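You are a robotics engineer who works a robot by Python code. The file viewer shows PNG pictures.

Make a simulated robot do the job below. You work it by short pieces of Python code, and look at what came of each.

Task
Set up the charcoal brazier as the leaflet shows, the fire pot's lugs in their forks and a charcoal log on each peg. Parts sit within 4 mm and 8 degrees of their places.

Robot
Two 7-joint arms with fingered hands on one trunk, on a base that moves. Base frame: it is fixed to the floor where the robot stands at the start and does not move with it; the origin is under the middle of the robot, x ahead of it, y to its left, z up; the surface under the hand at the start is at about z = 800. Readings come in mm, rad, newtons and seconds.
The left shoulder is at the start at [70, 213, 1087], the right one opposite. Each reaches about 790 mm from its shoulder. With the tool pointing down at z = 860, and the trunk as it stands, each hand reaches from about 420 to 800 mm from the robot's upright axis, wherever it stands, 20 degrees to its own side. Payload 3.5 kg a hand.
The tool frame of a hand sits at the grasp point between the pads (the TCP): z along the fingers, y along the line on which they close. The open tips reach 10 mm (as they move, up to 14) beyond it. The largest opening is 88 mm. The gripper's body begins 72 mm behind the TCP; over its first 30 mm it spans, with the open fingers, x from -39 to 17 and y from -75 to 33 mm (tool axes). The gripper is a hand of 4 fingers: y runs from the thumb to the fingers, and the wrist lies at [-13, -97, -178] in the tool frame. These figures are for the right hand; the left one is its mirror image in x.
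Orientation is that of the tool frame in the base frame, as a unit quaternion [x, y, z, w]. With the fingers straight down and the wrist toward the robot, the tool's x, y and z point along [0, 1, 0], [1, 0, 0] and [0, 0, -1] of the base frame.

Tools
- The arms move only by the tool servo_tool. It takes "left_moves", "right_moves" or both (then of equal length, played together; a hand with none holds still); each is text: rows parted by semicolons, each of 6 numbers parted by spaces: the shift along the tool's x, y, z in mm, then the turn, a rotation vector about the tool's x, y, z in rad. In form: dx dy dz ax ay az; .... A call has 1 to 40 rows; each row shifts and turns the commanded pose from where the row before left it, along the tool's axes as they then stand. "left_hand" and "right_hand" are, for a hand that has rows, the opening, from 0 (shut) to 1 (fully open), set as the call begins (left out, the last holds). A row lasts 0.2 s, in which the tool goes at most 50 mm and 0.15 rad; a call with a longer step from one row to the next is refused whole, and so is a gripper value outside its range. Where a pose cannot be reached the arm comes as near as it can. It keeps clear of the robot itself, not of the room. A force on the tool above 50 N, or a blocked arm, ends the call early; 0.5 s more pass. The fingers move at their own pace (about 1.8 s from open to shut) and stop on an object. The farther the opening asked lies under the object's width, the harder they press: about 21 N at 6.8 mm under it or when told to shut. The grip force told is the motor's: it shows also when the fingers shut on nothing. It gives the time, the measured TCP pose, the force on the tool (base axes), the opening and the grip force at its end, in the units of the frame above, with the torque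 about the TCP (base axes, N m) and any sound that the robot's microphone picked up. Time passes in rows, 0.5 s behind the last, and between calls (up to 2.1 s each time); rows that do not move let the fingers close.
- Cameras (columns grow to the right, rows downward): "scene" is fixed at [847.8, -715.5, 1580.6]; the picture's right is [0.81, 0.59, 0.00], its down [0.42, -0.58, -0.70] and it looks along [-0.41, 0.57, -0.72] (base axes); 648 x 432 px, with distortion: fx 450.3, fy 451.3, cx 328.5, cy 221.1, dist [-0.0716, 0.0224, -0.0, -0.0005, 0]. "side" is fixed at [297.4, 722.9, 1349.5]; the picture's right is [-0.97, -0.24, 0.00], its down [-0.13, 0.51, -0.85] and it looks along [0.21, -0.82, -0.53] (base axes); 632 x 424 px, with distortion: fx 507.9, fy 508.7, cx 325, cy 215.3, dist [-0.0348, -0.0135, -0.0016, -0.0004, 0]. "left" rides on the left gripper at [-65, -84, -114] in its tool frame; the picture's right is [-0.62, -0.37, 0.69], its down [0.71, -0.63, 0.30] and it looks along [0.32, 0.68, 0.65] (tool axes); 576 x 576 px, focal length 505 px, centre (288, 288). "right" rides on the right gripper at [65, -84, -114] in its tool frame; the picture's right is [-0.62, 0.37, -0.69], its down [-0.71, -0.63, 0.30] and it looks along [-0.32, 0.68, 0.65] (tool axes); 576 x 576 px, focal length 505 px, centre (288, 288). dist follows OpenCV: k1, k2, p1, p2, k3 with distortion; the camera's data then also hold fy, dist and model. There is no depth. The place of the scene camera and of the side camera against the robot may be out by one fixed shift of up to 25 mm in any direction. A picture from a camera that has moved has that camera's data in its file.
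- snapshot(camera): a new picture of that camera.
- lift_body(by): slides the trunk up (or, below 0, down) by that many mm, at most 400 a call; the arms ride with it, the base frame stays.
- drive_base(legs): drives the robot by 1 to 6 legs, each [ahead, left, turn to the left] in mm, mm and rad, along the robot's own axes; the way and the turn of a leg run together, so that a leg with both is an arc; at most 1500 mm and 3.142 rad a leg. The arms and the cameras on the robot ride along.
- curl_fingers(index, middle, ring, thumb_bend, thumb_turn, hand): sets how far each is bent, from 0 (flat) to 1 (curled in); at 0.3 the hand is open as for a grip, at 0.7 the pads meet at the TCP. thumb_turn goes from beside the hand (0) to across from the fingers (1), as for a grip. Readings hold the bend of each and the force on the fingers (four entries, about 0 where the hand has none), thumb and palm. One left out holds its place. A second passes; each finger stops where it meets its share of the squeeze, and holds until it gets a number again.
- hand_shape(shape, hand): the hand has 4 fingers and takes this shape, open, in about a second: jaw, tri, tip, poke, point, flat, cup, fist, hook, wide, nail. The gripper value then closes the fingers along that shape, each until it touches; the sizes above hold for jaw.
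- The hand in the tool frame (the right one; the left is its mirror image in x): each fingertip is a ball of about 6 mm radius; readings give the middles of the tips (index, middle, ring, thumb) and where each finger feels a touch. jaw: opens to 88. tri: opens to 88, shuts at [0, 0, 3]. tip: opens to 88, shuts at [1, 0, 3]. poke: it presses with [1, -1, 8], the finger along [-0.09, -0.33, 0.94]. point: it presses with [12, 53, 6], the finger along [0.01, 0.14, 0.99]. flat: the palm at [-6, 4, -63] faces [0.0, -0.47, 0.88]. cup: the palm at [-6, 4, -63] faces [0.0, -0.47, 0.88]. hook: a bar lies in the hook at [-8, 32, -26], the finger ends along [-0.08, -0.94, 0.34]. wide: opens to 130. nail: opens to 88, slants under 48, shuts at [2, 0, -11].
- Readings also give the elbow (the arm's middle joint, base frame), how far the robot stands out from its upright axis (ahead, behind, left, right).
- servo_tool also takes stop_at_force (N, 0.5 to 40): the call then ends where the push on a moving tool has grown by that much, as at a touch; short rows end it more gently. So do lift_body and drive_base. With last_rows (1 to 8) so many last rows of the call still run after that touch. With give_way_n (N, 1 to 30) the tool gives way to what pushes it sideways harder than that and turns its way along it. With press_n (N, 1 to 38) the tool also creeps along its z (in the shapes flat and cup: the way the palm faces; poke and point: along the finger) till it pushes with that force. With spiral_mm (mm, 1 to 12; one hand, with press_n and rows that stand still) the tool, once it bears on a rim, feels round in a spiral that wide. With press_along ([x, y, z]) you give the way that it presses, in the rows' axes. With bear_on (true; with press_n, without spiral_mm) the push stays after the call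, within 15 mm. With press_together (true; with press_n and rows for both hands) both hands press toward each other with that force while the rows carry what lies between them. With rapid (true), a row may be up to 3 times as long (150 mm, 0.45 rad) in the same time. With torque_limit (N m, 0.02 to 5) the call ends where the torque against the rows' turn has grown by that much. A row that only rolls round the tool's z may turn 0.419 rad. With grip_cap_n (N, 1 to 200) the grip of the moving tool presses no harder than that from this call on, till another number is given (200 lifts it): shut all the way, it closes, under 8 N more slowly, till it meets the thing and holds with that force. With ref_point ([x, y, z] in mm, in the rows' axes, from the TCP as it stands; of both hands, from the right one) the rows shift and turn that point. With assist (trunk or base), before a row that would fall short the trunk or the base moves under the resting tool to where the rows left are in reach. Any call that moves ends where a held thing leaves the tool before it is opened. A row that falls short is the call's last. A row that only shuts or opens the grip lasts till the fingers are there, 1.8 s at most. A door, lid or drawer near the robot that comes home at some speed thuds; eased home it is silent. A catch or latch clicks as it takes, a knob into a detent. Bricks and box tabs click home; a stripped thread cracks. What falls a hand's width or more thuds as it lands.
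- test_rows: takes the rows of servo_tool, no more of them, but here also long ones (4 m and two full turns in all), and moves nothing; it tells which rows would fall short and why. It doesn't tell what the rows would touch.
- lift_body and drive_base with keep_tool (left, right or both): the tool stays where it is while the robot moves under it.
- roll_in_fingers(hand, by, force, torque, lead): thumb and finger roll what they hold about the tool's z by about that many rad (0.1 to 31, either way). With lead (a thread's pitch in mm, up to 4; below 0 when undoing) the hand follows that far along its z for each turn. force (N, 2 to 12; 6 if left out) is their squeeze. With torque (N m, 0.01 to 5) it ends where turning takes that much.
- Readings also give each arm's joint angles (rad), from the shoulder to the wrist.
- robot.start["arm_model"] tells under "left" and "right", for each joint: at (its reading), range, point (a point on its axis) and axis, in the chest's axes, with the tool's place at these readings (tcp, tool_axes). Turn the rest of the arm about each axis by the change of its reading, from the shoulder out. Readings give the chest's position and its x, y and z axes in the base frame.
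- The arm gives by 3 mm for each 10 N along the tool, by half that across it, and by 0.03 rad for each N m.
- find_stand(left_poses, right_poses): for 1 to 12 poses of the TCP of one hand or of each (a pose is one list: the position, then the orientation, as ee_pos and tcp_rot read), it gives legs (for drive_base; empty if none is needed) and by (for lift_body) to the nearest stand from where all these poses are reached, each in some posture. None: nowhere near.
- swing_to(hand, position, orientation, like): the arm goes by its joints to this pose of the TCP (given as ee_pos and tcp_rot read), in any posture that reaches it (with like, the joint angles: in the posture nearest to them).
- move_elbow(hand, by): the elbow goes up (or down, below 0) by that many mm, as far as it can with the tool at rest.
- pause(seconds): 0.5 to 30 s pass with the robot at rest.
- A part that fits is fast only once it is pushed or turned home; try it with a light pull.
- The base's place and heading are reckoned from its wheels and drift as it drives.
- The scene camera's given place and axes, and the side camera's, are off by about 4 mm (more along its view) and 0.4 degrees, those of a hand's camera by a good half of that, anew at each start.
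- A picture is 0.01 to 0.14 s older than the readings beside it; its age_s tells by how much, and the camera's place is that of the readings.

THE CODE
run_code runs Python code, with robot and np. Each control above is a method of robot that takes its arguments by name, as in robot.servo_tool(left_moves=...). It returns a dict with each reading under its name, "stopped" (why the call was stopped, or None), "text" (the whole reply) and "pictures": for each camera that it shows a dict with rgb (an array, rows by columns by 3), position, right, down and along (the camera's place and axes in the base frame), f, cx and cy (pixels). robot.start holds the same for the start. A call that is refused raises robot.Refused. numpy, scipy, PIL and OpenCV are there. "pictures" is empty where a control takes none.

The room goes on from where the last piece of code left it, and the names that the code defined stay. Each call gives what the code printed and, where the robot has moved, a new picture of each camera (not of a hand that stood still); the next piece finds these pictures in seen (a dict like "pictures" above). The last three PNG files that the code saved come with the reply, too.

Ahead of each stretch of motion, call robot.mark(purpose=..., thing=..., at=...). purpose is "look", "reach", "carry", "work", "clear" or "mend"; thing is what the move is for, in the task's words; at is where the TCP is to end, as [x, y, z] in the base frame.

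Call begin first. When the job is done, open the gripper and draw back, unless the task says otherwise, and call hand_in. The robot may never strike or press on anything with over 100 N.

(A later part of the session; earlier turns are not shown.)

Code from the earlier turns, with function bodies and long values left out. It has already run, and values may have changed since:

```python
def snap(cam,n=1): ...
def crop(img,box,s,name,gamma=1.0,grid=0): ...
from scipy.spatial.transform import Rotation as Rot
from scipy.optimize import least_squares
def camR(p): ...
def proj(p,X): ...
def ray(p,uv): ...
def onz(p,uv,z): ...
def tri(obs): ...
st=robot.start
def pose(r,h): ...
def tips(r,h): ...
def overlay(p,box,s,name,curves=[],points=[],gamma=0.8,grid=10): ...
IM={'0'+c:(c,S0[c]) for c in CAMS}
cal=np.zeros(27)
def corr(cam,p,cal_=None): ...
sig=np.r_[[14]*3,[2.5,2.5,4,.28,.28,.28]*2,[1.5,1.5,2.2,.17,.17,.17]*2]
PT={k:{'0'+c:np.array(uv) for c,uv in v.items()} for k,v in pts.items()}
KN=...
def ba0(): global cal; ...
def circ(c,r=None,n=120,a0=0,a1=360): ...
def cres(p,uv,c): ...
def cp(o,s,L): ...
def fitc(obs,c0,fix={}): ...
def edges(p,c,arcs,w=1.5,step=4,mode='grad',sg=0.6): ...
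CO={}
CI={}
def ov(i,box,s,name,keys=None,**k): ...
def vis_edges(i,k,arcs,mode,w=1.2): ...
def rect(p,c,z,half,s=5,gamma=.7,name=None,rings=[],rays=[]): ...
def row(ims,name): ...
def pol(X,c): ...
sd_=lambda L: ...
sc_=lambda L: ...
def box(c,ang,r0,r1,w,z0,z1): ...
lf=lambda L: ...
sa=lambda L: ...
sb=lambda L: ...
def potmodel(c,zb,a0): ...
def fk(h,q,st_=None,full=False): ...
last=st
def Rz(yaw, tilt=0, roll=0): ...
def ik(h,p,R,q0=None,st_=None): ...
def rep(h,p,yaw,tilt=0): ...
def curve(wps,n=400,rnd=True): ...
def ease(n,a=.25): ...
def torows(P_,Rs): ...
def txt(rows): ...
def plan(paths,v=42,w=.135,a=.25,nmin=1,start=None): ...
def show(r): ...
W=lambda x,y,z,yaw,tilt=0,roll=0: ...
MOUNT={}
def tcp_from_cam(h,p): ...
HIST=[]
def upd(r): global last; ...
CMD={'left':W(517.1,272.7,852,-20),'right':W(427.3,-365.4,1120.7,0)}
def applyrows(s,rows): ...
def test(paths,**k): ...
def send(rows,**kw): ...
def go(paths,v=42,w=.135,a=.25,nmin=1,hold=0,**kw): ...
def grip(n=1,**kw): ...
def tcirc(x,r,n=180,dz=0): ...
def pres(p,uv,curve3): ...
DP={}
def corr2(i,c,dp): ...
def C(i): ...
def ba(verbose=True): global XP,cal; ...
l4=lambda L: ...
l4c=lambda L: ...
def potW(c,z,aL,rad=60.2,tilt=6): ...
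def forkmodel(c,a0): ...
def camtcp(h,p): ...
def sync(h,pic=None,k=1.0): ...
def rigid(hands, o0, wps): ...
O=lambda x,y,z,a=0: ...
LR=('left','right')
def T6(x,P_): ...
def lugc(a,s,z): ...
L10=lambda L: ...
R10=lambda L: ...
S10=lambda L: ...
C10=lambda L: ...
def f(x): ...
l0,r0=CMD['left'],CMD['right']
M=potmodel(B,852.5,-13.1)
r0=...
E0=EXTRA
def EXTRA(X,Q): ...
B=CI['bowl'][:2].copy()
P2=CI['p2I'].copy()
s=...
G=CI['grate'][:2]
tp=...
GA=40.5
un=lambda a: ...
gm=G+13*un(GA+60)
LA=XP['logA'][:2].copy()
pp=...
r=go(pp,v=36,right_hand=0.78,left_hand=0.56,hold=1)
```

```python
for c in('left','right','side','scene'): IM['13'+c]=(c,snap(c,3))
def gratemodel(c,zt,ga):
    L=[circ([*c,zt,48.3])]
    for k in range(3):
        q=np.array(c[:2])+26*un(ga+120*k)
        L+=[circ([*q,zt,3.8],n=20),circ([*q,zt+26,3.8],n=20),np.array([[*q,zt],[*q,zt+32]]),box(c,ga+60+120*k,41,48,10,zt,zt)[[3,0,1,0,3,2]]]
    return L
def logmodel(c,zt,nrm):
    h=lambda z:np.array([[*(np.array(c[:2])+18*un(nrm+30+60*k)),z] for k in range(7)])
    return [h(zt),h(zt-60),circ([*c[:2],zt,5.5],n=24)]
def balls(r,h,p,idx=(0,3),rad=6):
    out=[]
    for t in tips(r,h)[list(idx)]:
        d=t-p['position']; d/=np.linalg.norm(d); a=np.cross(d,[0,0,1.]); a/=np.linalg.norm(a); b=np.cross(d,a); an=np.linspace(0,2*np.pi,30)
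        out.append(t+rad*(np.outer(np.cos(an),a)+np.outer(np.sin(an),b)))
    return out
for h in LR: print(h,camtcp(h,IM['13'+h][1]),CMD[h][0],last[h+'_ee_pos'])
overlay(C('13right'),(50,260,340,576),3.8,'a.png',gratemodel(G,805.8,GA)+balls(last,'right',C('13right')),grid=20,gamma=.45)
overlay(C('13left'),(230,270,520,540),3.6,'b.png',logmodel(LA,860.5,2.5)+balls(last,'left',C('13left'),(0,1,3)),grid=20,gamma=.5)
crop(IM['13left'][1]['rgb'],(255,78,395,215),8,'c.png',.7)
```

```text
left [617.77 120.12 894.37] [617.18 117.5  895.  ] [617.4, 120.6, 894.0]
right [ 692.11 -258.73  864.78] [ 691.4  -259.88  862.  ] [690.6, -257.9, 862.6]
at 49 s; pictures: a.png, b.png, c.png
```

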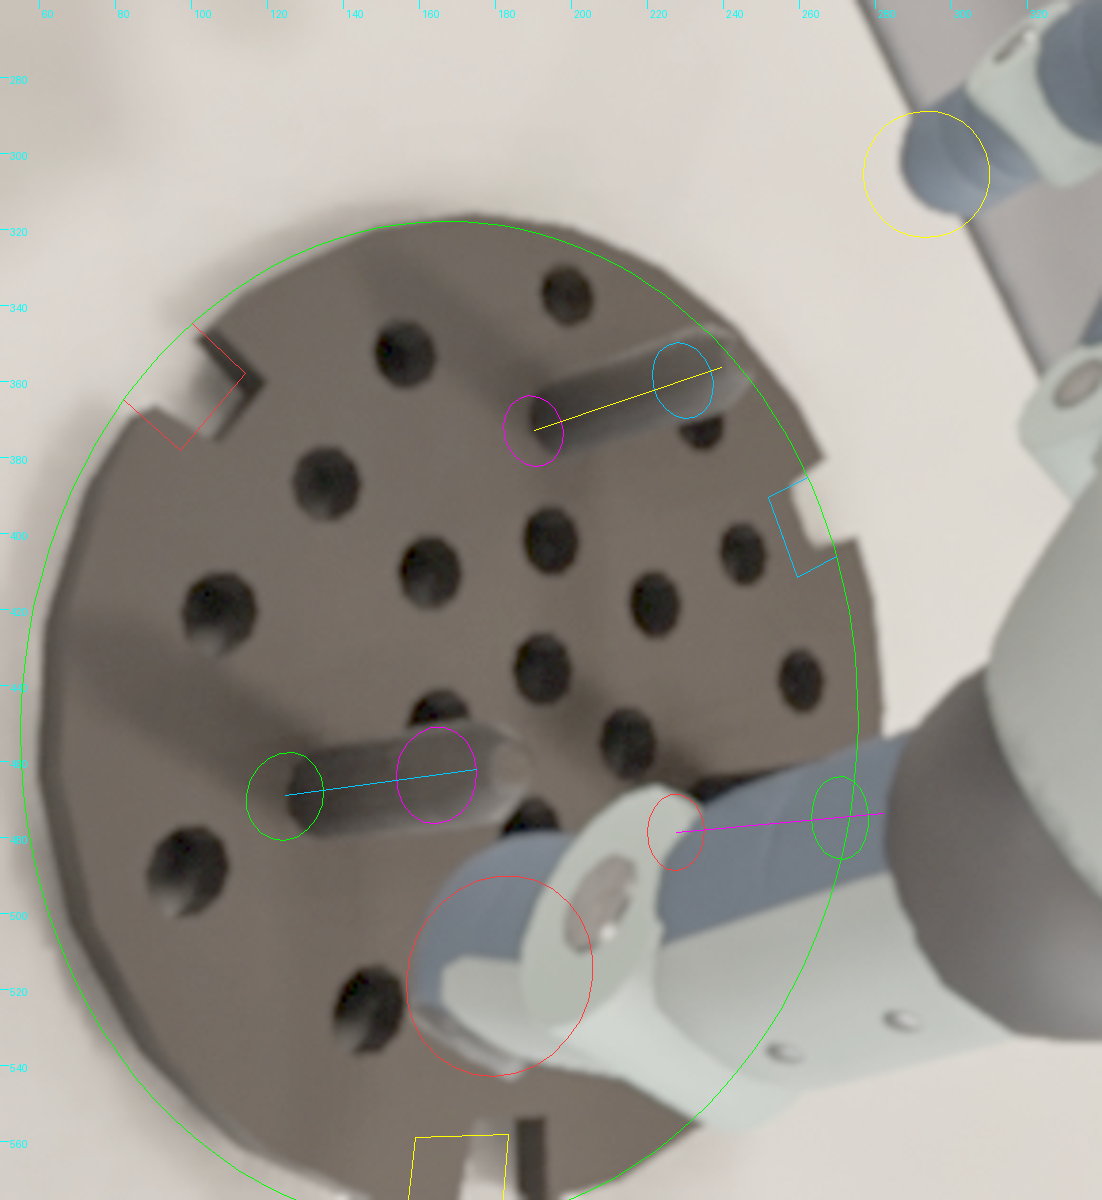

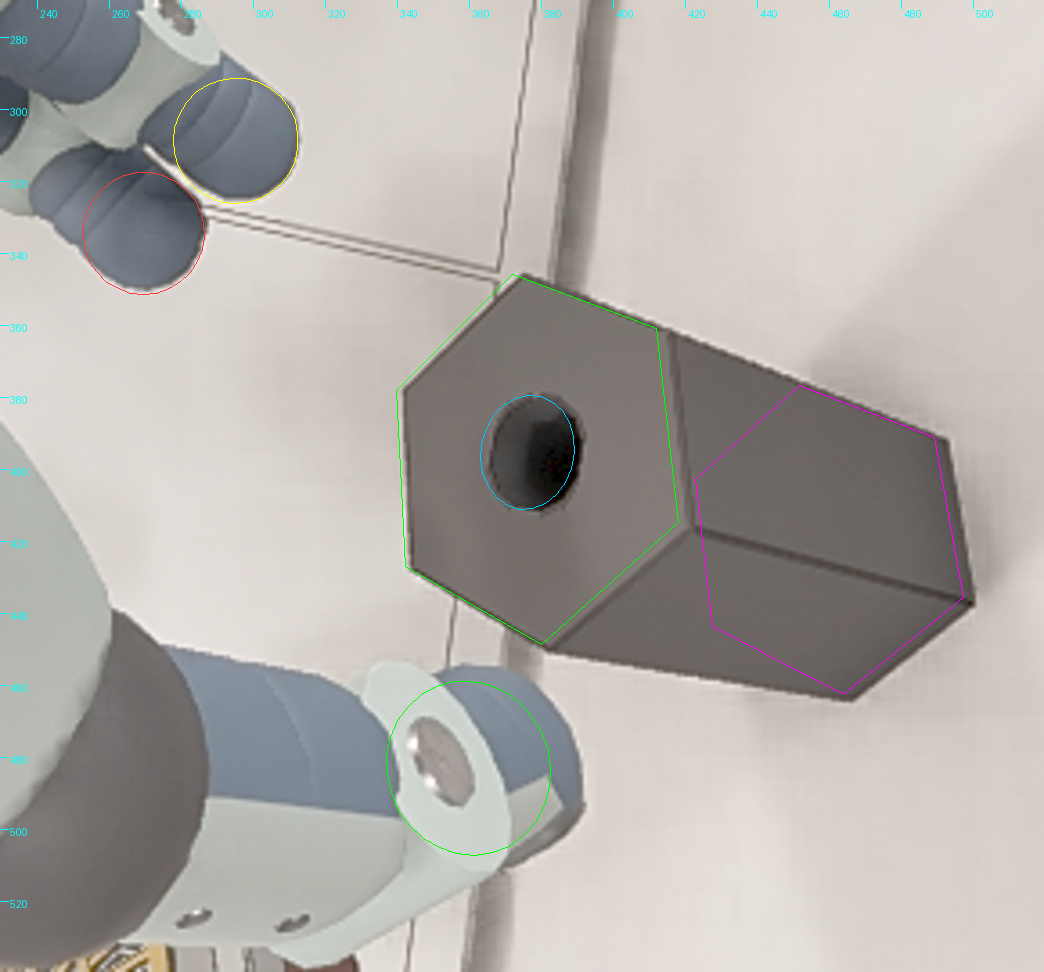

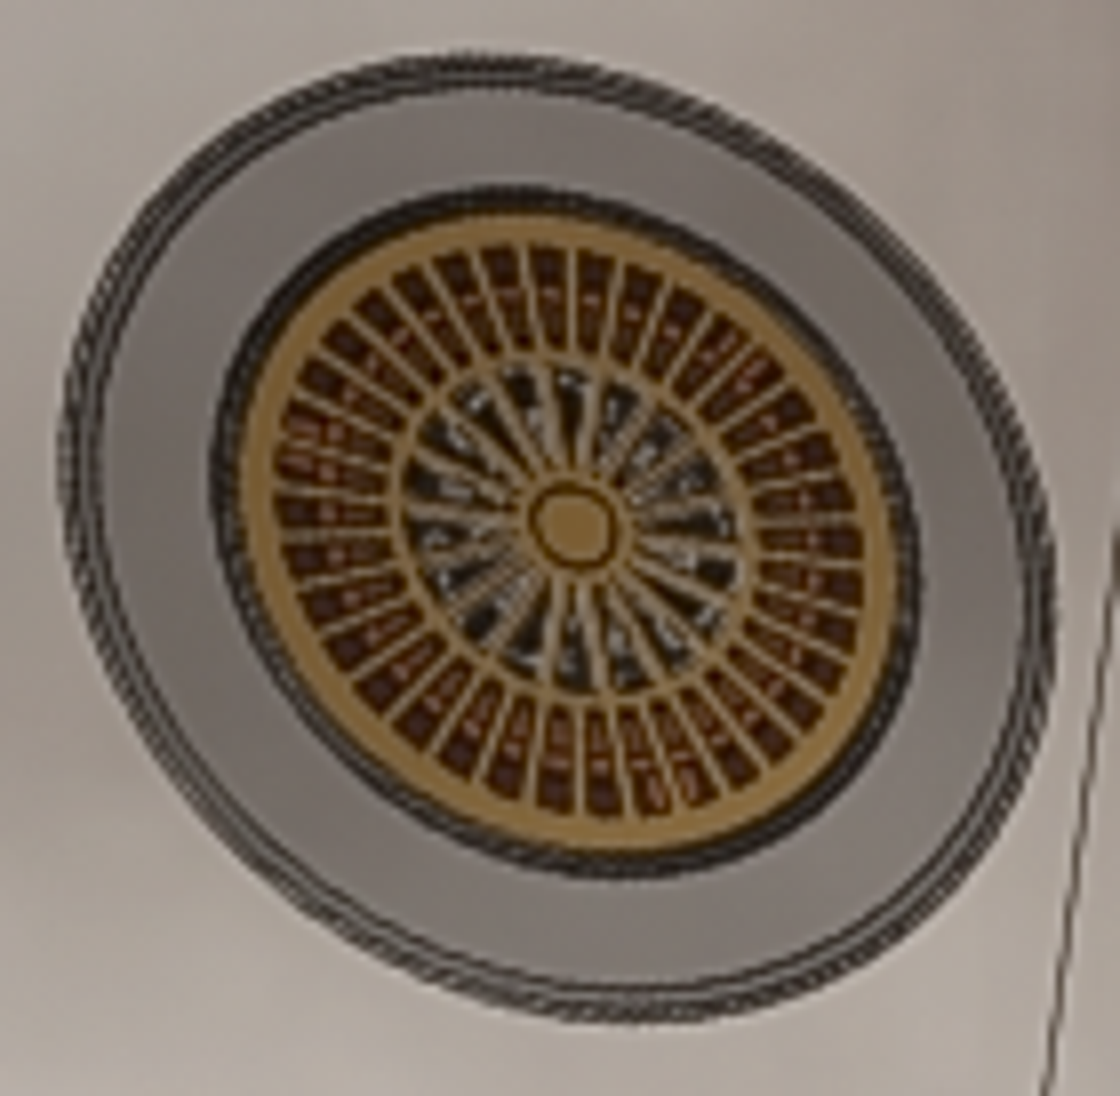

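```python
def rd(t): return [r for r in HIST if abs(r['clock']-t)<.06][-1]
RD={'0':st,'3':rd(6.9),'4':rd(15.6),'5':rd(17.2),'6':rd(19.4),'7':rd(22.3),'8':rd(28.3),'9':rd(30.5),'10':rd(38.9),'11':rd(40.9),'12':rd(44.2),'13':rd(48.5)}
for h in LR:
    ms=[];rs=[]
    for k,r in RD.items():
        if k+h in IM:
            p,R=pose(r,h); pc=IM[k+h][1]; ms.append(R.T@(pc['position']-p)); rs.append(R.T@camR(pc))
    rm=Rot.from_matrix(np.array(rs)); print(h,np.mean(ms,0),np.std(ms,0),len(ms),np.degrees((rm*rm.mean().inv()).as_rotvec()).std(0))
    nom=np.array([65 if h=='right' else -65,-84,-114.]); MOUNT[h]=(nom+np.clip(np.mean(ms,0)-nom,-.3,.3),rm.mean().as_matrix())
def fused(h,r,pc):
    p,R=pose(r,h); R2=camR(pc)@MOUNT[h][1].T; Rm=Rot.from_matrix(np.array([R,R2])).mean().as_matrix()
    return (p+pc['position']-R2@MOUNT[h][0])/2,Rm
def camat(h,ps,pc):
    q=dict(pc); q['position']=ps[0]+ps[1]@MOUNT[h][0]; q['right'],q['down'],q['along']=(ps[1]@MOUNT[h][1]).T; return q
TP={}
for k,r in RD.items():
    for h in LR:
        if k+h in IM: TP[k+h]=fused(h,r,IM[k+h][1]); IM[k+h]=(h,camat(h,TP[k+h],IM[k+h][1]))
def look(k,cams=('left','right','side','scene'),n=2):
    RD[k]=last
    for c in cams:
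        pc=snap(c,n)
        if c in LR: TP[k+c]=fused(c,last,pc); pc=camat(c,TP[k+c],pc); print(c,'fused',TP[k+c][0],'-cmd',TP[k+c][0]-CMD[c][0])
        IM[k+c]=(c,pc)
TC={h:camat(h,(np.zeros(3),np.eye(3)),{'f':504.8,'cx':288.,'cy':288.}) for h in LR}
FO=[('right',RD['13']['right_fingertips'][0],cp((50,260),3.8,(959,156))),('left',RD['13']['left_fingertips'][0],cp((230,270),3.6,(237,139))),('left',RD['13']['left_fingertips'][1],cp((230,270),3.6,(144,230))),
('right',RD['8']['right_fingertips'][0],cp((10,130),3,(772,588))),('right',RD['8']['right_fingertips'][1],cp((10,130),3,(846,678))),('left',RD['8']['left_fingertips'][0],cp((200,130),3,(324,596))),('left',RD['8']['left_fingertips'][1],cp((200,130),3,(244,686)))]
print([(h,proj(corr(h,TC[h]),t)[0]-uv) for h,t,uv in FO])
r13=lambda L:cp((50,260),3.8,L); r0=lambda L:cp((0,110),3.6,L)
PT['grate']['13right']=r13((543,668))
for j,(a,b) in enumerate([((326,483),(294,179)),((405,353),(317,140)),((219,612),(261,213)),((187,870),(265,285)),((368,1008),(335,339)),((743,553),(469,230)),((654,604),(432,240)),((567,295),(382,129))]):
    PT['h%d'%j]={'13right':r13(a),'0right':r0(b)}
PT['h3']['4left']=None; del PT['h3']['4left']
PT['logA']['13left']=cp((230,270),3.6,(537,453))
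PT['peg0']={'13right':r13((736,346)),'4left':l4c((66,1060)),'0right':r0((435,120))}
PT['peg1']={'13right':r13((514,766)),'4left':l4c((221,983)),'0side':cp((245,110),6,(170,278))}
E1=EXTRA
def EXTRA(X,Q): return E1(X,Q)+[(X['h%d'%j][2]-X['grate'][2])/.2 for j in range(8)]+[(X['logA'][2]-X['grate'][2]-54)/1.0]
import inspect
_ba=ba
def ba(verbose=True):
    global cal,XP
    names=list(PT); X0=np.array([tri([(C(i),uv) for i,uv in PT[k].items()])[0] for k in names]); cn=list(CO)
    used=sorted({i for d in list(PT.values())+list(CO.values()) for i in d}|{k[0] for k in KN}); hs=[i for i in used if IM[i][0] in LR]
    n=len(names)*3; m=len(cn)*4; sp=np.tile([.55,.55,.55,.08,.08,.08],len(hs))
    def f(x):
        c=x[:27]; X=x[27:27+n].reshape(-1,3); Q=x[27+n:27+n+m].reshape(-1,4); D=dict(zip(hs,x[27+n+m:].reshape(-1,6)))
        cs={i:corr2(i,c,D.get(i)) for i in used}; r=[c/sig,x[27+n+m:]/sp]
        for k,Xk in zip(names,X):
            for i,uv in PT[k].items(): r.append((proj(cs[i],Xk)[0]-uv)/(0.35 if IM[i][0] in('scene','side') else 0.7))
        for i,Xk,uv,s in KN: r.append((proj(cs[i],Xk)[0]-uv)/s)
        tc={h:corr(h,TC[h],c) for h in LR}
        for h,t,uv in FO: r.append((proj(tc[h],t)[0]-uv)/2.2)
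        for k,q in zip(cn,Q):
            for i,uv in CO[k].items(): r.append(cres(cs[i],uv,q)/((0.35 if IM[i][0] in('scene','side') else 0.6)*max(1,np.sqrt(len(uv)/6))))
        r.append(np.array(EXTRA(dict(zip(names,X)),dict(zip(cn,Q)))))
        return np.concatenate(r)
    s=least_squares(f,np.r_[cal,X0.ravel(),np.array([CI[k] for k in cn]).ravel(),np.array([DP.get(i,np.zeros(6)) for i in hs]).ravel()],loss='soft_l1',f_scale=2,x_scale='jac',max_nfev=8); cal=s.x[:27]
    XP=dict(zip(names,s.x[27:27+n].reshape(-1,3)))
    for k,q in zip(cn,s.x[27+n:27+n+m].reshape(-1,4)): CI[k]=q
    for i,d in zip(hs,s.x[27+n+m:].reshape(-1,6)): DP[i]=d
    print(cal[:3],cal[3:].reshape(4,6),'cost',s.cost,len(s.fun))
    if verbose:
        print({i:d[:3] for i,d in DP.items()})
        for k in names: print(k,XP[k],{i:round(float(np.linalg.norm(proj(C(i),XP[k])[0]-uv)),2) for i,uv in PT[k].items()})
        for k in cn: print(k,CI[k])
ba(); print([(h,proj(corr(h,TC[h]),t)[0]-uv) for h,t,uv in FO])
B=CI['bowl'][:2].copy(); P2=CI['p2I'].copy(); G=XP['grate'][:2].copy(); LA=XP['logA'][:2].copy()
print({k:pol(XP[k],G) for k in XP if k[0] in 'hp' and k!='post'})
overlay(C('13right'),(50,260,340,576),3.8,'a.png',gratemodel(G,XP['grate'][2],GA),grid=20,gamma=.45)
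```

```text
left [ -64.14  -83.91 -114.42] [0.81 0.9  0.68] 12 [0.11 0.07 0.1 ]
right [  64.05  -84.11 -114.65] [0.47 0.87 0.84] 7 [0.1  0.06 0.03]
[('right', array([-1.9 ,  1.49])), ('left', array([-1.15,  0.27])), ('left', array([-0.71,  0.73])), ('right', array([-1.56,  1.24])), ('right', array([-0.5 ,  2.15])), ('left', array([-1.11,  2.33])), ('left', array([-0.97,  0.83]))]
[ -7.05  13.6  -16.73] [[ 0.12  0.09  2.52 -0.11  0.37  0.42]
 [-0.03 -0.36 -0.35  0.17 -0.1   0.18]
 [ 0.87 -2.15 -0.44 -0.07  0.08 -0.04]
 [ 0.22 -1.06 -0.07  0.08 -0.11 -0.06]] cost 146.88872841830997 1342
{'0left': array([ 0.26, -0.2 ,  0.02]), '0right': array([-0.03,  0.11,  0.44]), '1left': array([-0.  ,  0.18, -0.13]), '4left': array([-0.12, -0.43,  0.14]), '12left': array([ 0.38, -0.12, -0.05]), '12right': array([ 0.09,  0.31, -0.25]), '7left': array([0.14, 0.09, 0.01]), '8left': array([-0.22, -0.26,  0.18]), '8right': array([0.22, 0.15, 0.21]), '13left': array([ 0.4 , -0.08,  0.33]), '13right': array([-0.28,  0.05, -0.83])}
logA [616.85 117.6  860.56] {'0side': 0.46, '0scene': 0.27, '0left': 0.38, '13left': 0.34}
logB [ 605.   -216.72  860.51] {'0scene': 0.13, '0right': 0.34}
logC [ 584.61 -288.    860.45] {'0scene': 0.03, '0right': 0.82, '4left': 0.42, '7left': 0.22}
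grate [ 694.15 -273.01  806.74] {'0scene': 0.19, '0right': 0.63, '13right': 0.36}
knob [ 621.28 -460.82  825.69] {'0scene': 0.67, '0right': 0.34, '0side': 0.31}
post [468.14 281.47 829.36] {'0side': 0.25, '0scene': 0.14, '1left': 0.15}
h0 [ 687.81 -243.8   806.72] {'13right': 0.07, '0right': 0.44}
h1 [ 703.14 -239.21  806.74] {'13right': 0.2, '0right': 0.53}
h2 [ 672.04 -246.04  806.7 ] {'13right': 0.08, '0right': 0.78}
h3 [ 656.12 -260.87  806.9 ] {'13right': 0.19, '0right': 0.52}
h4 [ 660.31 -281.99  807.07] {'13right': 0.11, '0right': 0.72}
h5 [ 722.57 -282.09  806.73] {'13right': 0.11, '0right': 0.57}
h6 [ 709.27 -277.88  806.72] {'13right': 0.04, '0right': 0.4}
h7 [ 723.65 -246.23  806.74] {'13right': 0.05, '0right': 0.26}
peg0 [ 715.29 -255.42  835.28] {'13right': 0.62, '4left': 1.14, '0right': 0.59}
peg1 [ 669.83 -265.46  836.8 ] {'13right': 0.35, '4left': 0.86, '0side': 0.71}
bowl [ 466.   -122.54  915.38  102.14]
pot [451.5  113.69 860.57  63.1 ]
pan [468.25 281.67 817.78  51.7 ]
ringO [ 390.41 -405.08  833.65  127.52]
ringI [ 390.51 -405.03  835.71   91.83]
grill [ 621.54 -461.01  803.05   85.84]
grate [ 694.16 -272.85  802.39   49.03]
bowlO [ 466.   -122.63  915.41  104.72]
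bowlI [ 465.98 -122.52  915.36   99.56]
seat [ 466.06 -122.48  820.91   47.58]
panI [468.27 281.69 817.8   49.98]
potI [451.39 113.73 860.6   60.6 ]
potO [451.39 113.68 860.45  65.69]
p2I [ 465.82 -122.4   915.76   60.61]
p2O [ 465.93 -122.39  915.8    65.93]
[('right', array([-1.72,  1.21])), ('left', array([-0.88,  0.28])), ('left', array([-0.47,  0.75])), ('right', array([-1.27,  0.96])), ('right', array([-0.2,  1.8])), ('left', array([-0.83,  2.36])), ('left', array([-0.72,  0.86]))]
{'h0': array([ 29.9 , 102.25, 806.72]), 'h1': array([ 34.98,  75.11, 806.74]), 'h2': array([ 34.88, 129.34, 806.7 ]), 'h3': array([ 39.93, 162.29, 806.9 ]), 'h4': array([  35.01, -165.15,  807.07]), 'h5': array([ 29.84, -17.72, 806.73]), 'h6': array([ 15.88, -17.86, 806.72]), 'h7': array([ 39.84,  42.24, 806.74]), 'peg0': array([ 27.5 ,  39.77, 835.28]), 'peg1': array([ 25.47, 162.76, 836.8 ])}
at 49 s; pictures: a.png
```

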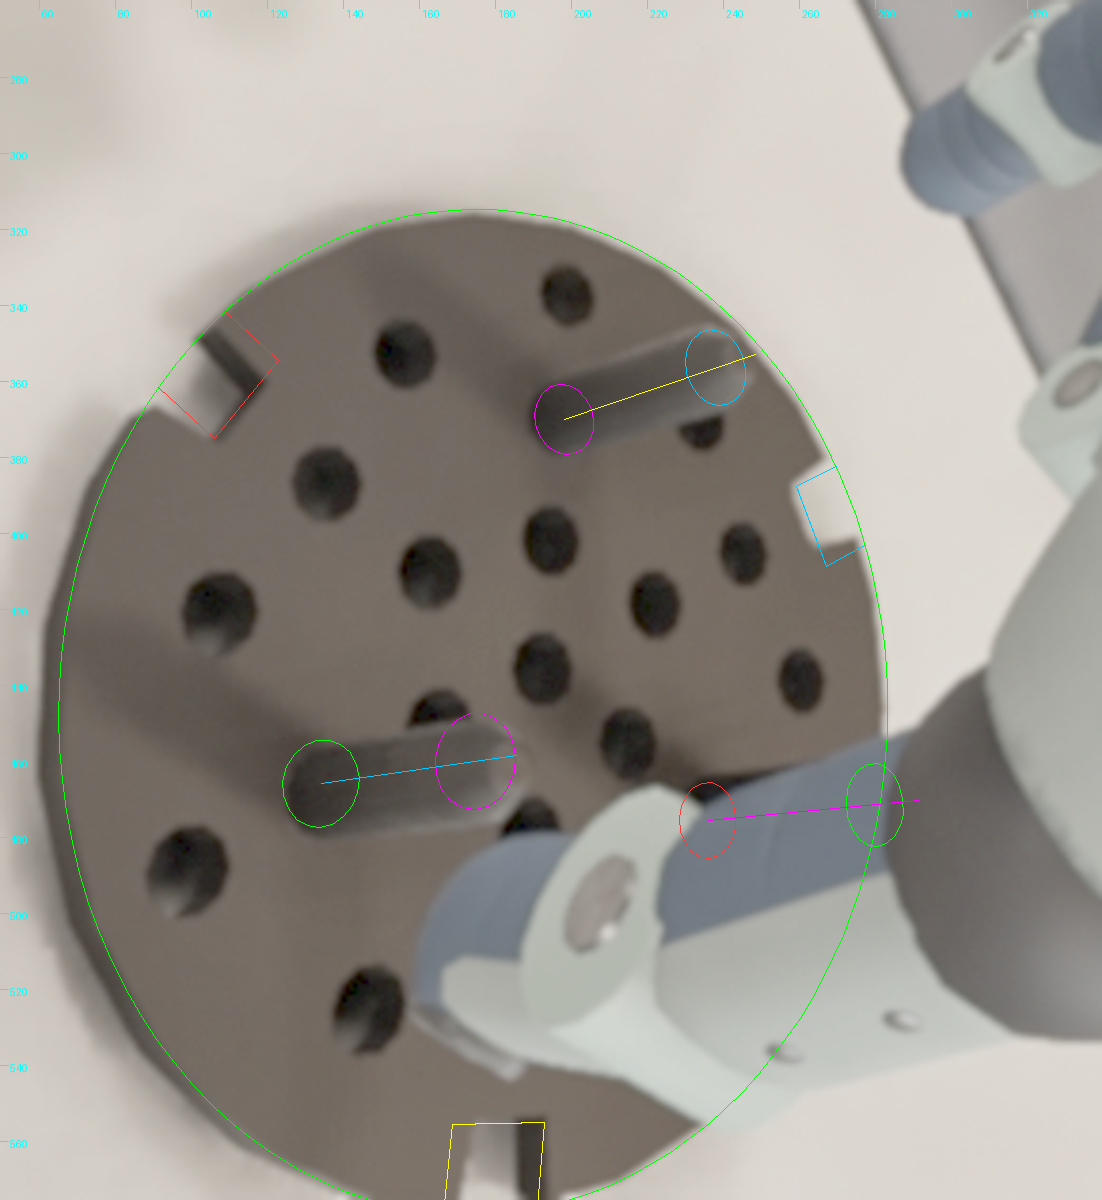

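```python
GA=42.2; gm=G+13*un(GA+60)
for h in LR: CMD[h]=(TP['13'+h][0]+DP['13'+h][:3],Rot.from_matrix(np.array([CMD[h][1],TP['13'+h][1]])).mean().as_matrix()); print(CMD[h][0])
tg=gm-0.3*un(GA+60)
robot.mark(purpose='reach',thing='grate',at=[*tg.tolist(),824])
r=go({'right':[W(*tg,846,GA-30),W(*tg,824,GA-30)]},v=9,stop_at_force=4,right_hand=0.73)
look('14',('right','scene'))
print(r['right_fingertips'])
def intool(k,h,X): p,R=TP[k+h]; return (np.array(X)-p)@R
print([intool('14','right',[*(G+26*un(a)),821]) for a in(GA,GA+120)])
overlay(C('14right'),(80,210,360,530),3.6,'a.png',gratemodel(G,806.7,GA)+balls({'right_ee_pos':TP['14right'][0],'right_tcp_rot':Rot.from_matrix(TP['14right'][1]).as_quat(),'right_fingertips':r['right_fingertips']},'right',C('14right')),grid=20,gamma=.45)
```

```text
[617.93 120.48 894.37]
[ 691.17 -258.01  862.72]
t 50.6 stopped None
left [617.7 120.5 894.1] yaw -57.1 z [0.006, 0.002, -1.0] F [-0.6, 0.1, 0.3] M [-0.02, 0.01, 0.0] w 49.0 gf 0.1 [0.1, 0.0, 0.0, 0.0, 0.0, 0.0]
right [ 692.4 -260.7  823.5] yaw 12.0 z [-0.005, -0.003, -1.0] F [-0.2, 0.1, 0.4] M [0.03, 0.0, 0.01] w 63.6 gf 0.0 [0.1, 0.0, 0.1, 0.0, 0.0, 0.0]
   right meas-cmd [ 0.93 -0.1  -0.5 ] [-0.2   0.31 -0.18] q [1.925, 0.105, -0.216, 1.019, -0.372, -0.253, -0.115]
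right fused [ 692.46 -260.46  823.1 ] -cmd [ 0.99  0.14 -0.9 ]
[[0.6, 38.0, 2.3], [-7.1, -2.7, -39.9], [-21.2, -6.5, -45.7], [-0.7, -39.0, 2.7]]
[array([ 0.45, 21.53,  1.96]), array([  0.3 , -23.5 ,   2.24])]
at 51 s; pictures: scene, right, side, a.png
```

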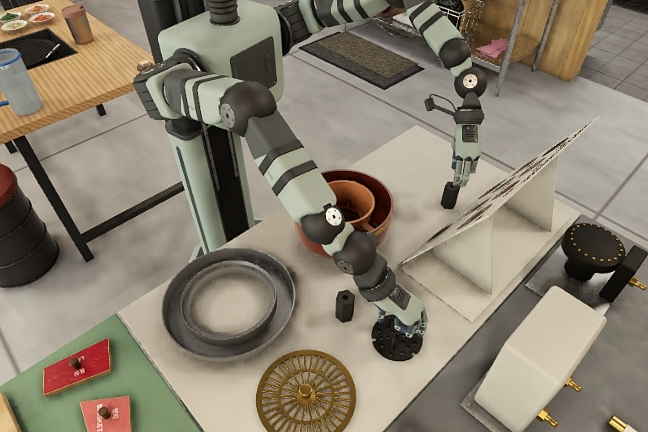

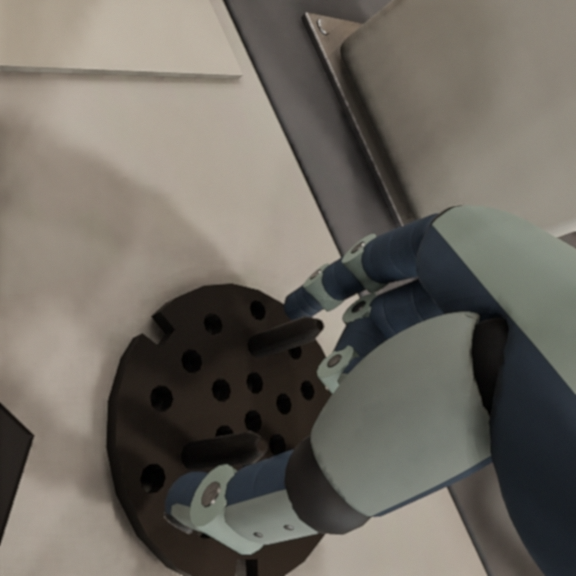

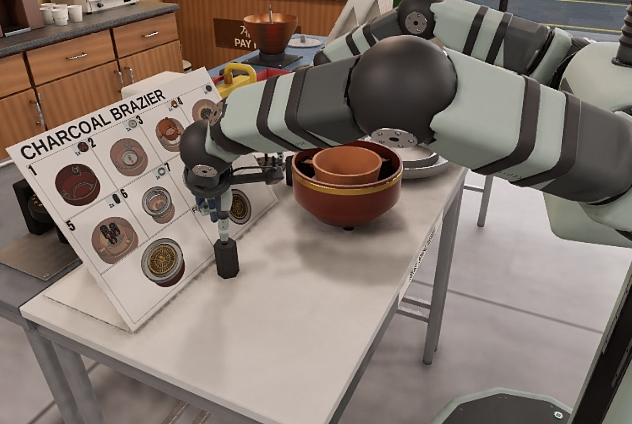

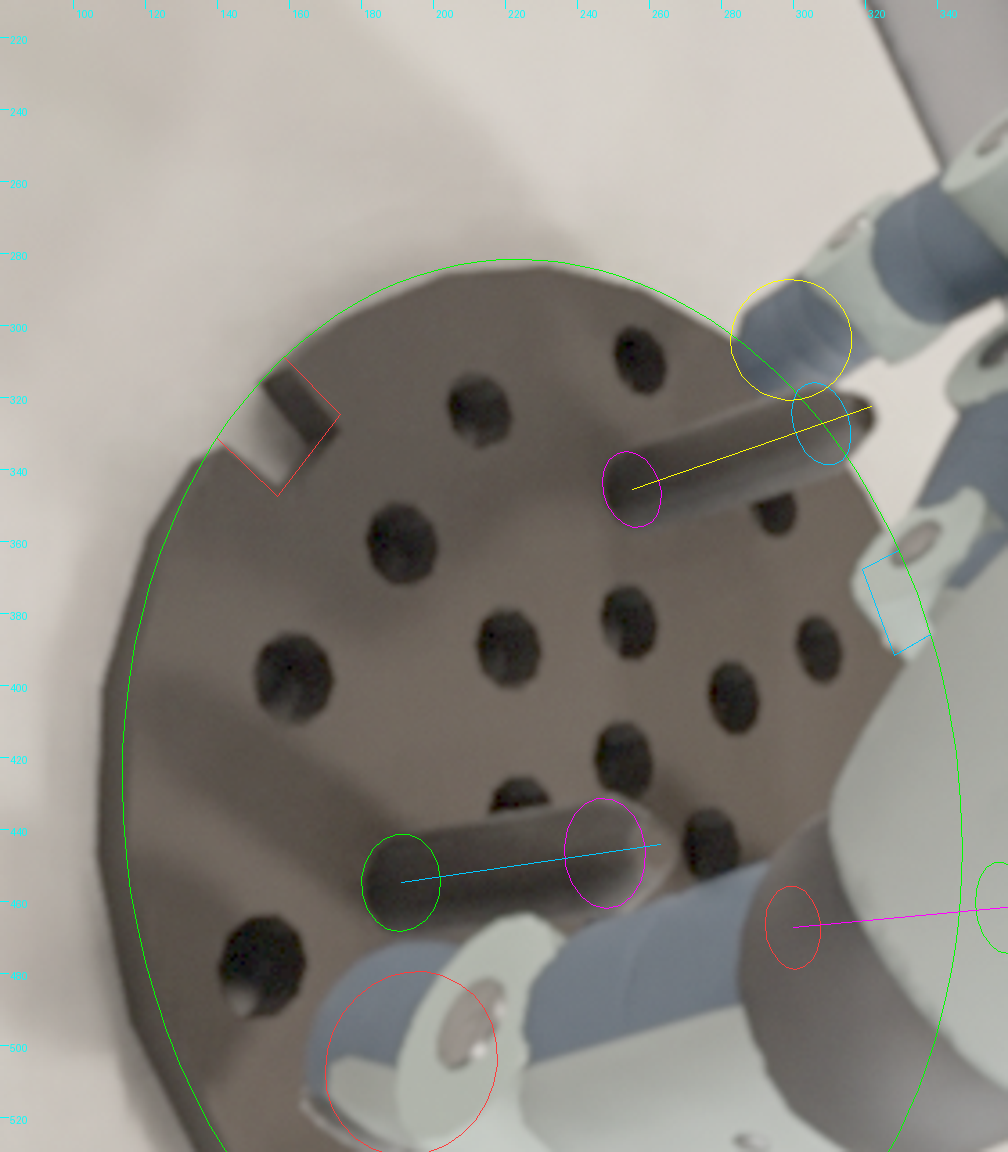

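```python
r=grip(n=1,right_hand=0.0,grip_cap_n=16); print(r['right_fingertips'])
if 40<r['right_grip_width']<58:
    robot.mark(purpose='carry',thing='grate',at=[*tg.tolist(),854])
    r=go({'right':[W(*tg,854,GA-30)]},v=9,hold=2); print(r['right_fingertips'])
look('15',('right','scene'))
p15=TP['15right'][0]-TP['14right'][0]
row([overlay(C('15right'),(80,210,360,530),2.6,None,gratemodel(G+p15[:2],806.7+p15[2],GA),grid=20,gamma=.45),overlay(C('15scene'),(360,280,440,370),8,None,gratemodel(G+p15[:2],806.7+p15[2],GA),gamma=.5)],'a.png')
```

```text
t 52.2 stopped None
left [617.6 120.7 894.1] yaw -57.1 z [0.006, 0.002, -1.0] F [-0.1, 0.3, 0.7] M [0.02, 0.01, -0.03] w 49.0 gf 0.1 [0.0, 0.0, 0.0, 0.0, 0.0, 0.1]
right [ 692.2 -260.2  823.5] yaw 12.2 z [-0.007, -0.005, -1.0] F [-0.1, 0.9, 0.0] M [0.02, 0.03, 0.0] w 45.5 gf 15.4 [15.1, 0.1, 0.0, 0.0, 14.9, 0.0]
   right meas-cmd [ 0.73  0.4  -0.5 ] [-0.28  0.38 -0.02] q [1.925, 0.103, -0.216, 1.021, -0.372, -0.253, -0.115]
[[-0.2, 28.1, 3.7], [-7.0, -3.5, -45.6], [-21.6, -6.5, -50.8], [-0.3, -31.6, 2.9]]
t 53.9 stopped None
left [617.9 120.4 894. ] yaw -57.1 z [0.006, 0.002, -1.0] F [0.9, -0.5, 0.1] M [0.03, 0.0, 0.01] w 49.0 gf 0.1 [0.0, 0.0, 0.0, 0.0, 0.0, 0.1]
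right [ 691.5 -262.7  853.1] yaw 12.2 z [-0.007, -0.002, -1.0] F [-0.2, -0.1, -2.8] M [0.01, 0.02, -0.04] w 45.2 gf 15.9 [14.6, 0.0, 0.0, 0.1, 14.6, 0.0]
   right meas-cmd [ 0.03 -2.1  -0.9 ] [-0.12  0.39 -0.02] q [1.998, 0.105, -0.225, 1.054, -0.382, -0.291, -0.112]
[[-0.2, 28.1, 3.7], [-7.4, -2.1, -50.3], [-21.0, -3.5, -54.6], [-0.3, -31.6, 2.9]]
right fused [ 691.86 -263.05  852.98] -cmd [ 0.39 -2.45 -1.02]
at 54 s; pictures: scene, right, side, a.png
```

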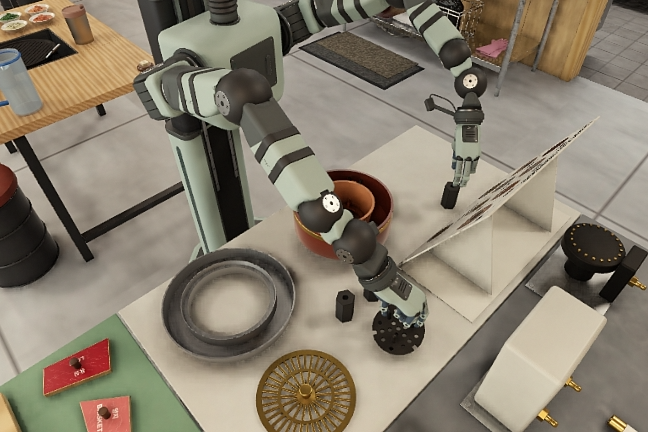

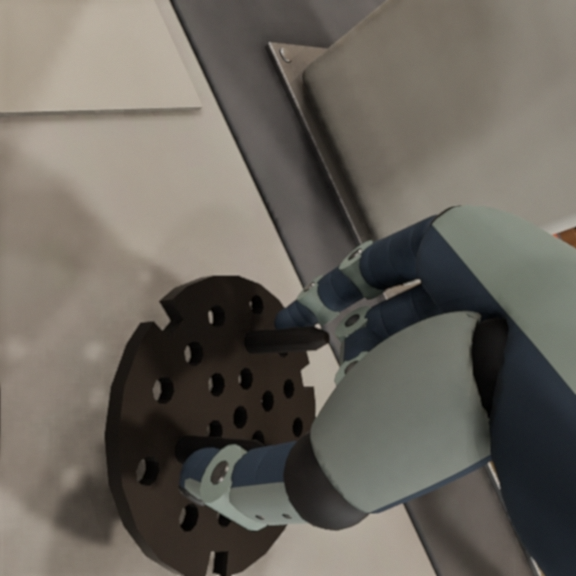

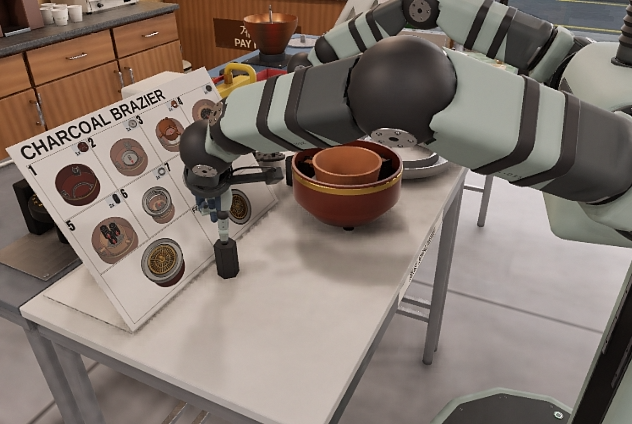

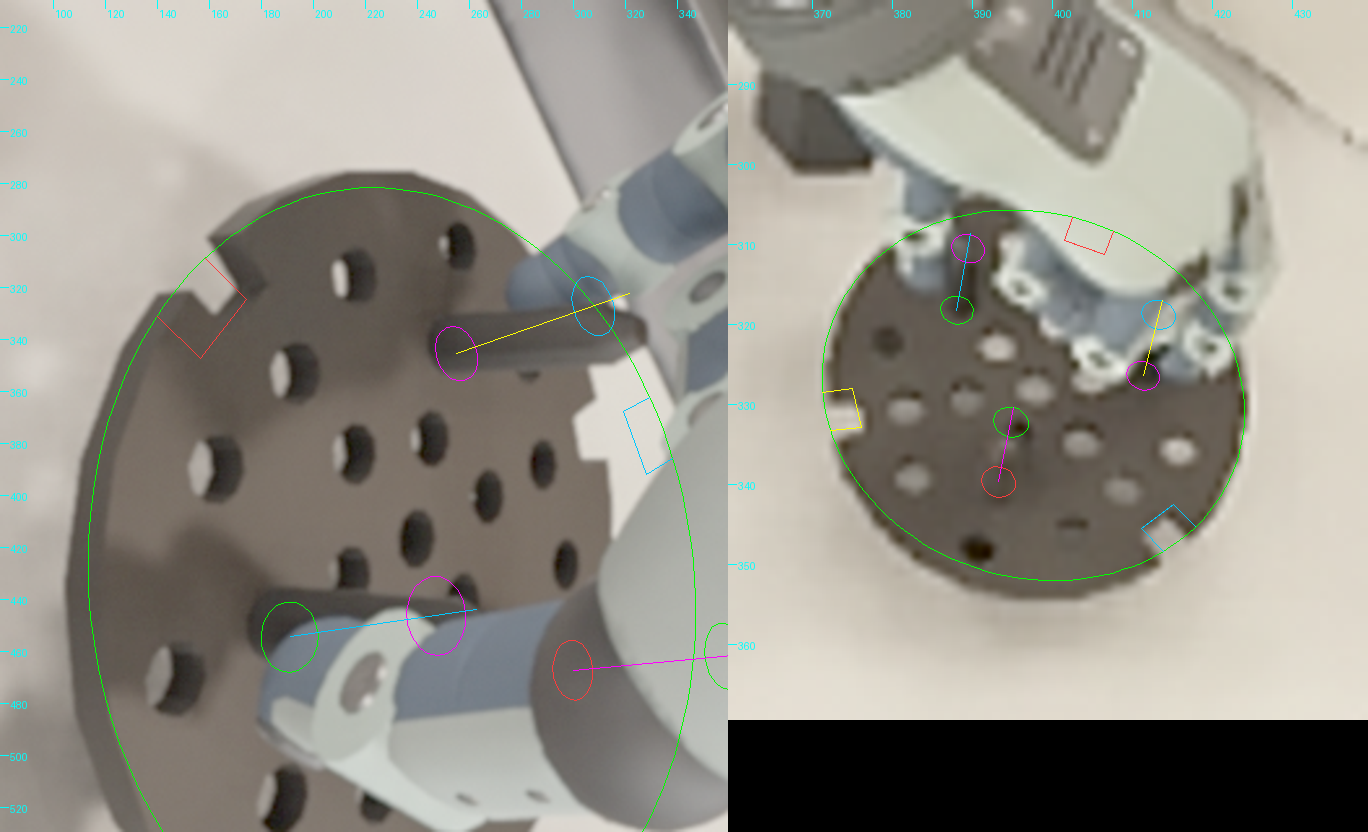

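```python
HP={'c':(0,0),'h0':(29.9,60),'h1':(35,33),'h2':(35,87),'h3':(40,120),'h4':(35,153),'h5':(29.9,-60),'h6':(15.9,-60),'h7':(40,0),'i0':(15.9,60),'h8':(35,-87)}
HP={k:np.r_[v[0]*un(v[1]),0] for k,v in HP.items()}
def fitgrate(i,obs,x0):
    s=least_squares(lambda x:np.concatenate([proj(C(i),T6(x,HP[k]))[0]-uv for k,uv in obs.items()]),x0,x_scale=[1,1,1,.02,.02,.02]); print('rms',np.sqrt(np.mean(s.fun**2))); return s.x
def descr(x,k=None,h='right'):
    R=Rot.from_rotvec(x[3:]).as_matrix(); n=R[:,2]
    print('centre',x[:3],'tilt %.1f'%np.degrees(np.arccos(n[2])),'low side heading %.1f'%np.degrees(np.arctan2(n[1],n[0])),'yaw %.1f'%np.degrees(Rot.from_matrix(R).as_rotvec()[2]))
    if k: print('in tool',intool(k,h,x[:3]))
c15=lambda L:cp((80,210),2.6,L)
o15={k:c15(v) for k,v in {'h7':(458,246),'h1':(354,276),'h0':(294,373),'h2':(216,467),'h3':(175,680),'h4':(283,795),'c':(417,538),'h6':(488,496),'h5':(543,464),'i0':(354,453)}.items()}
xg=fitgrate('15right',o15,np.r_[G,835,0,0,np.radians(GA)]); descr(xg,'15')
GM=gratemodel([0,0],0,0)
row([overlay(C('15right'),(80,210,360,530),2.6,None,[T6(xg,m) for m in GM],grid=20,gamma=.45),overlay(C('15scene'),(360,280,440,370),8,None,[T6(xg,m) for m in GM],gamma=.5)],'a.png')
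```

```text
rms 0.36649343722562566
centre [ 693.47 -273.06  832.24] tilt 13.8 low side heading -79.9 yaw 41.5
in tool [-10.11  -0.39  20.75]
at 54 s; pictures: a.png
```

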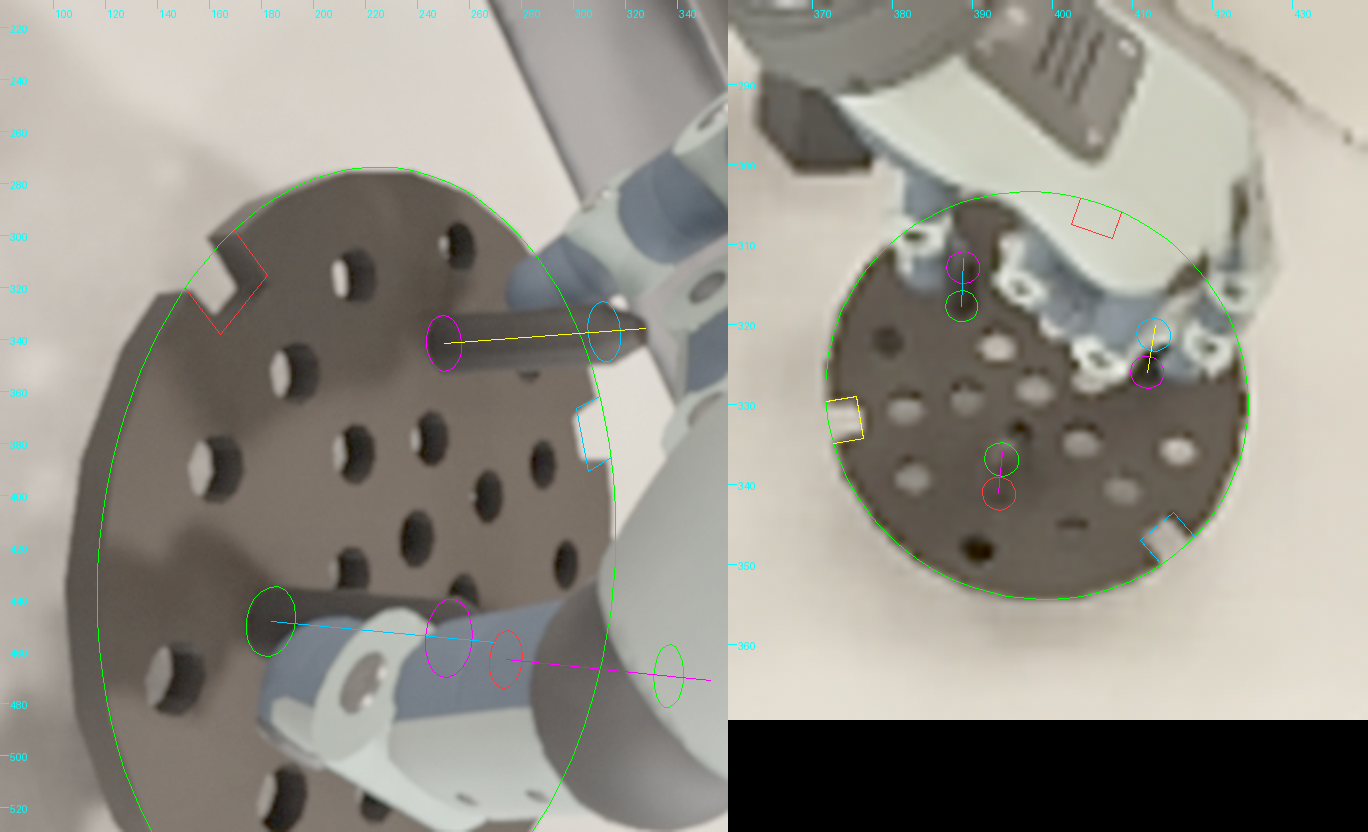

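```python
RIB=-13.5
CMD['right']=(CMD['right'][0]+0.5*(TP['15right'][0]-CMD['right'][0]),CMD['right'][1])
yw=GA-30+5.0; t2=P2[:2]+10.1*un(yw+90)
robot.mark(purpose='carry',thing='grate',at=[*t2.tolist(),962])
pp={'right':[W(684,-258,905,13),W(620,-215,965,14),W(510,-140,975,16.5),W(*t2,962,yw)]}
r=go(pp,v=26,a=.3,hold=2,right_hand=0.0,grip_cap_n=21); print(r['right_fingertips'])
look('16',('right','scene','side'))
def carry(x,k0,k1,h='right'):
    p0,R0=TP[k0+h]; p1,R1=TP[k1+h]; D=R1@R0.T
    return np.r_[p1+D@(x[:3]-p0),Rot.from_matrix(D@Rot.from_rotvec(x[3:]).as_matrix()).as_rotvec()]
xg2=carry(xg,'15','16')
row([overlay(C('16right'),(80,210,360,530),2.6,None,[T6(xg2,m) for m in GM],grid=20,gamma=.45),overlay(C('16side'),(300,110,390,200),7,None,[T6(xg2,m) for m in GM],gamma=.5)],'a.png')
```

```text
t 55.0 stopped stopped in row 4 (right hand): the held thing left the tool; the commanded pose is now the measured one
left [619.2 119.7 894.1] yaw -57.1 z [0.004, -0.001, -1.0] F [0.6, 0.1, 0.2] M [0.0, -0.01, 0.01] w 49.0 gf 0.1 [0.1, 0.0, 0.0, 0.0, 0.0, 0.0]
right [ 691.7 -260.6  874.1] yaw 12.5 z [-0.002, -0.009, -1.0] F [0.5, 0.1, 0.3] M [0.02, -0.04, 0.01] w 12.9 gf 20.9 [0.0, 0.0, 0.0, 0.0, 0.0, 0.0]
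stopped in row 4 (right hand): the held thing left the tool; the commanded pose is now the measured one
  cmd reset right
[[2.2, 0.4, -0.4], [-7.4, -2.1, -50.3], [-21.0, -3.5, -54.6], [-0.1, -5.2, -1.1]]
right fused [ 690.82 -261.09  873.33] -cmd [-0.88 -0.49 -0.77]
at 55 s; pictures: scene, right, side, a.png
```

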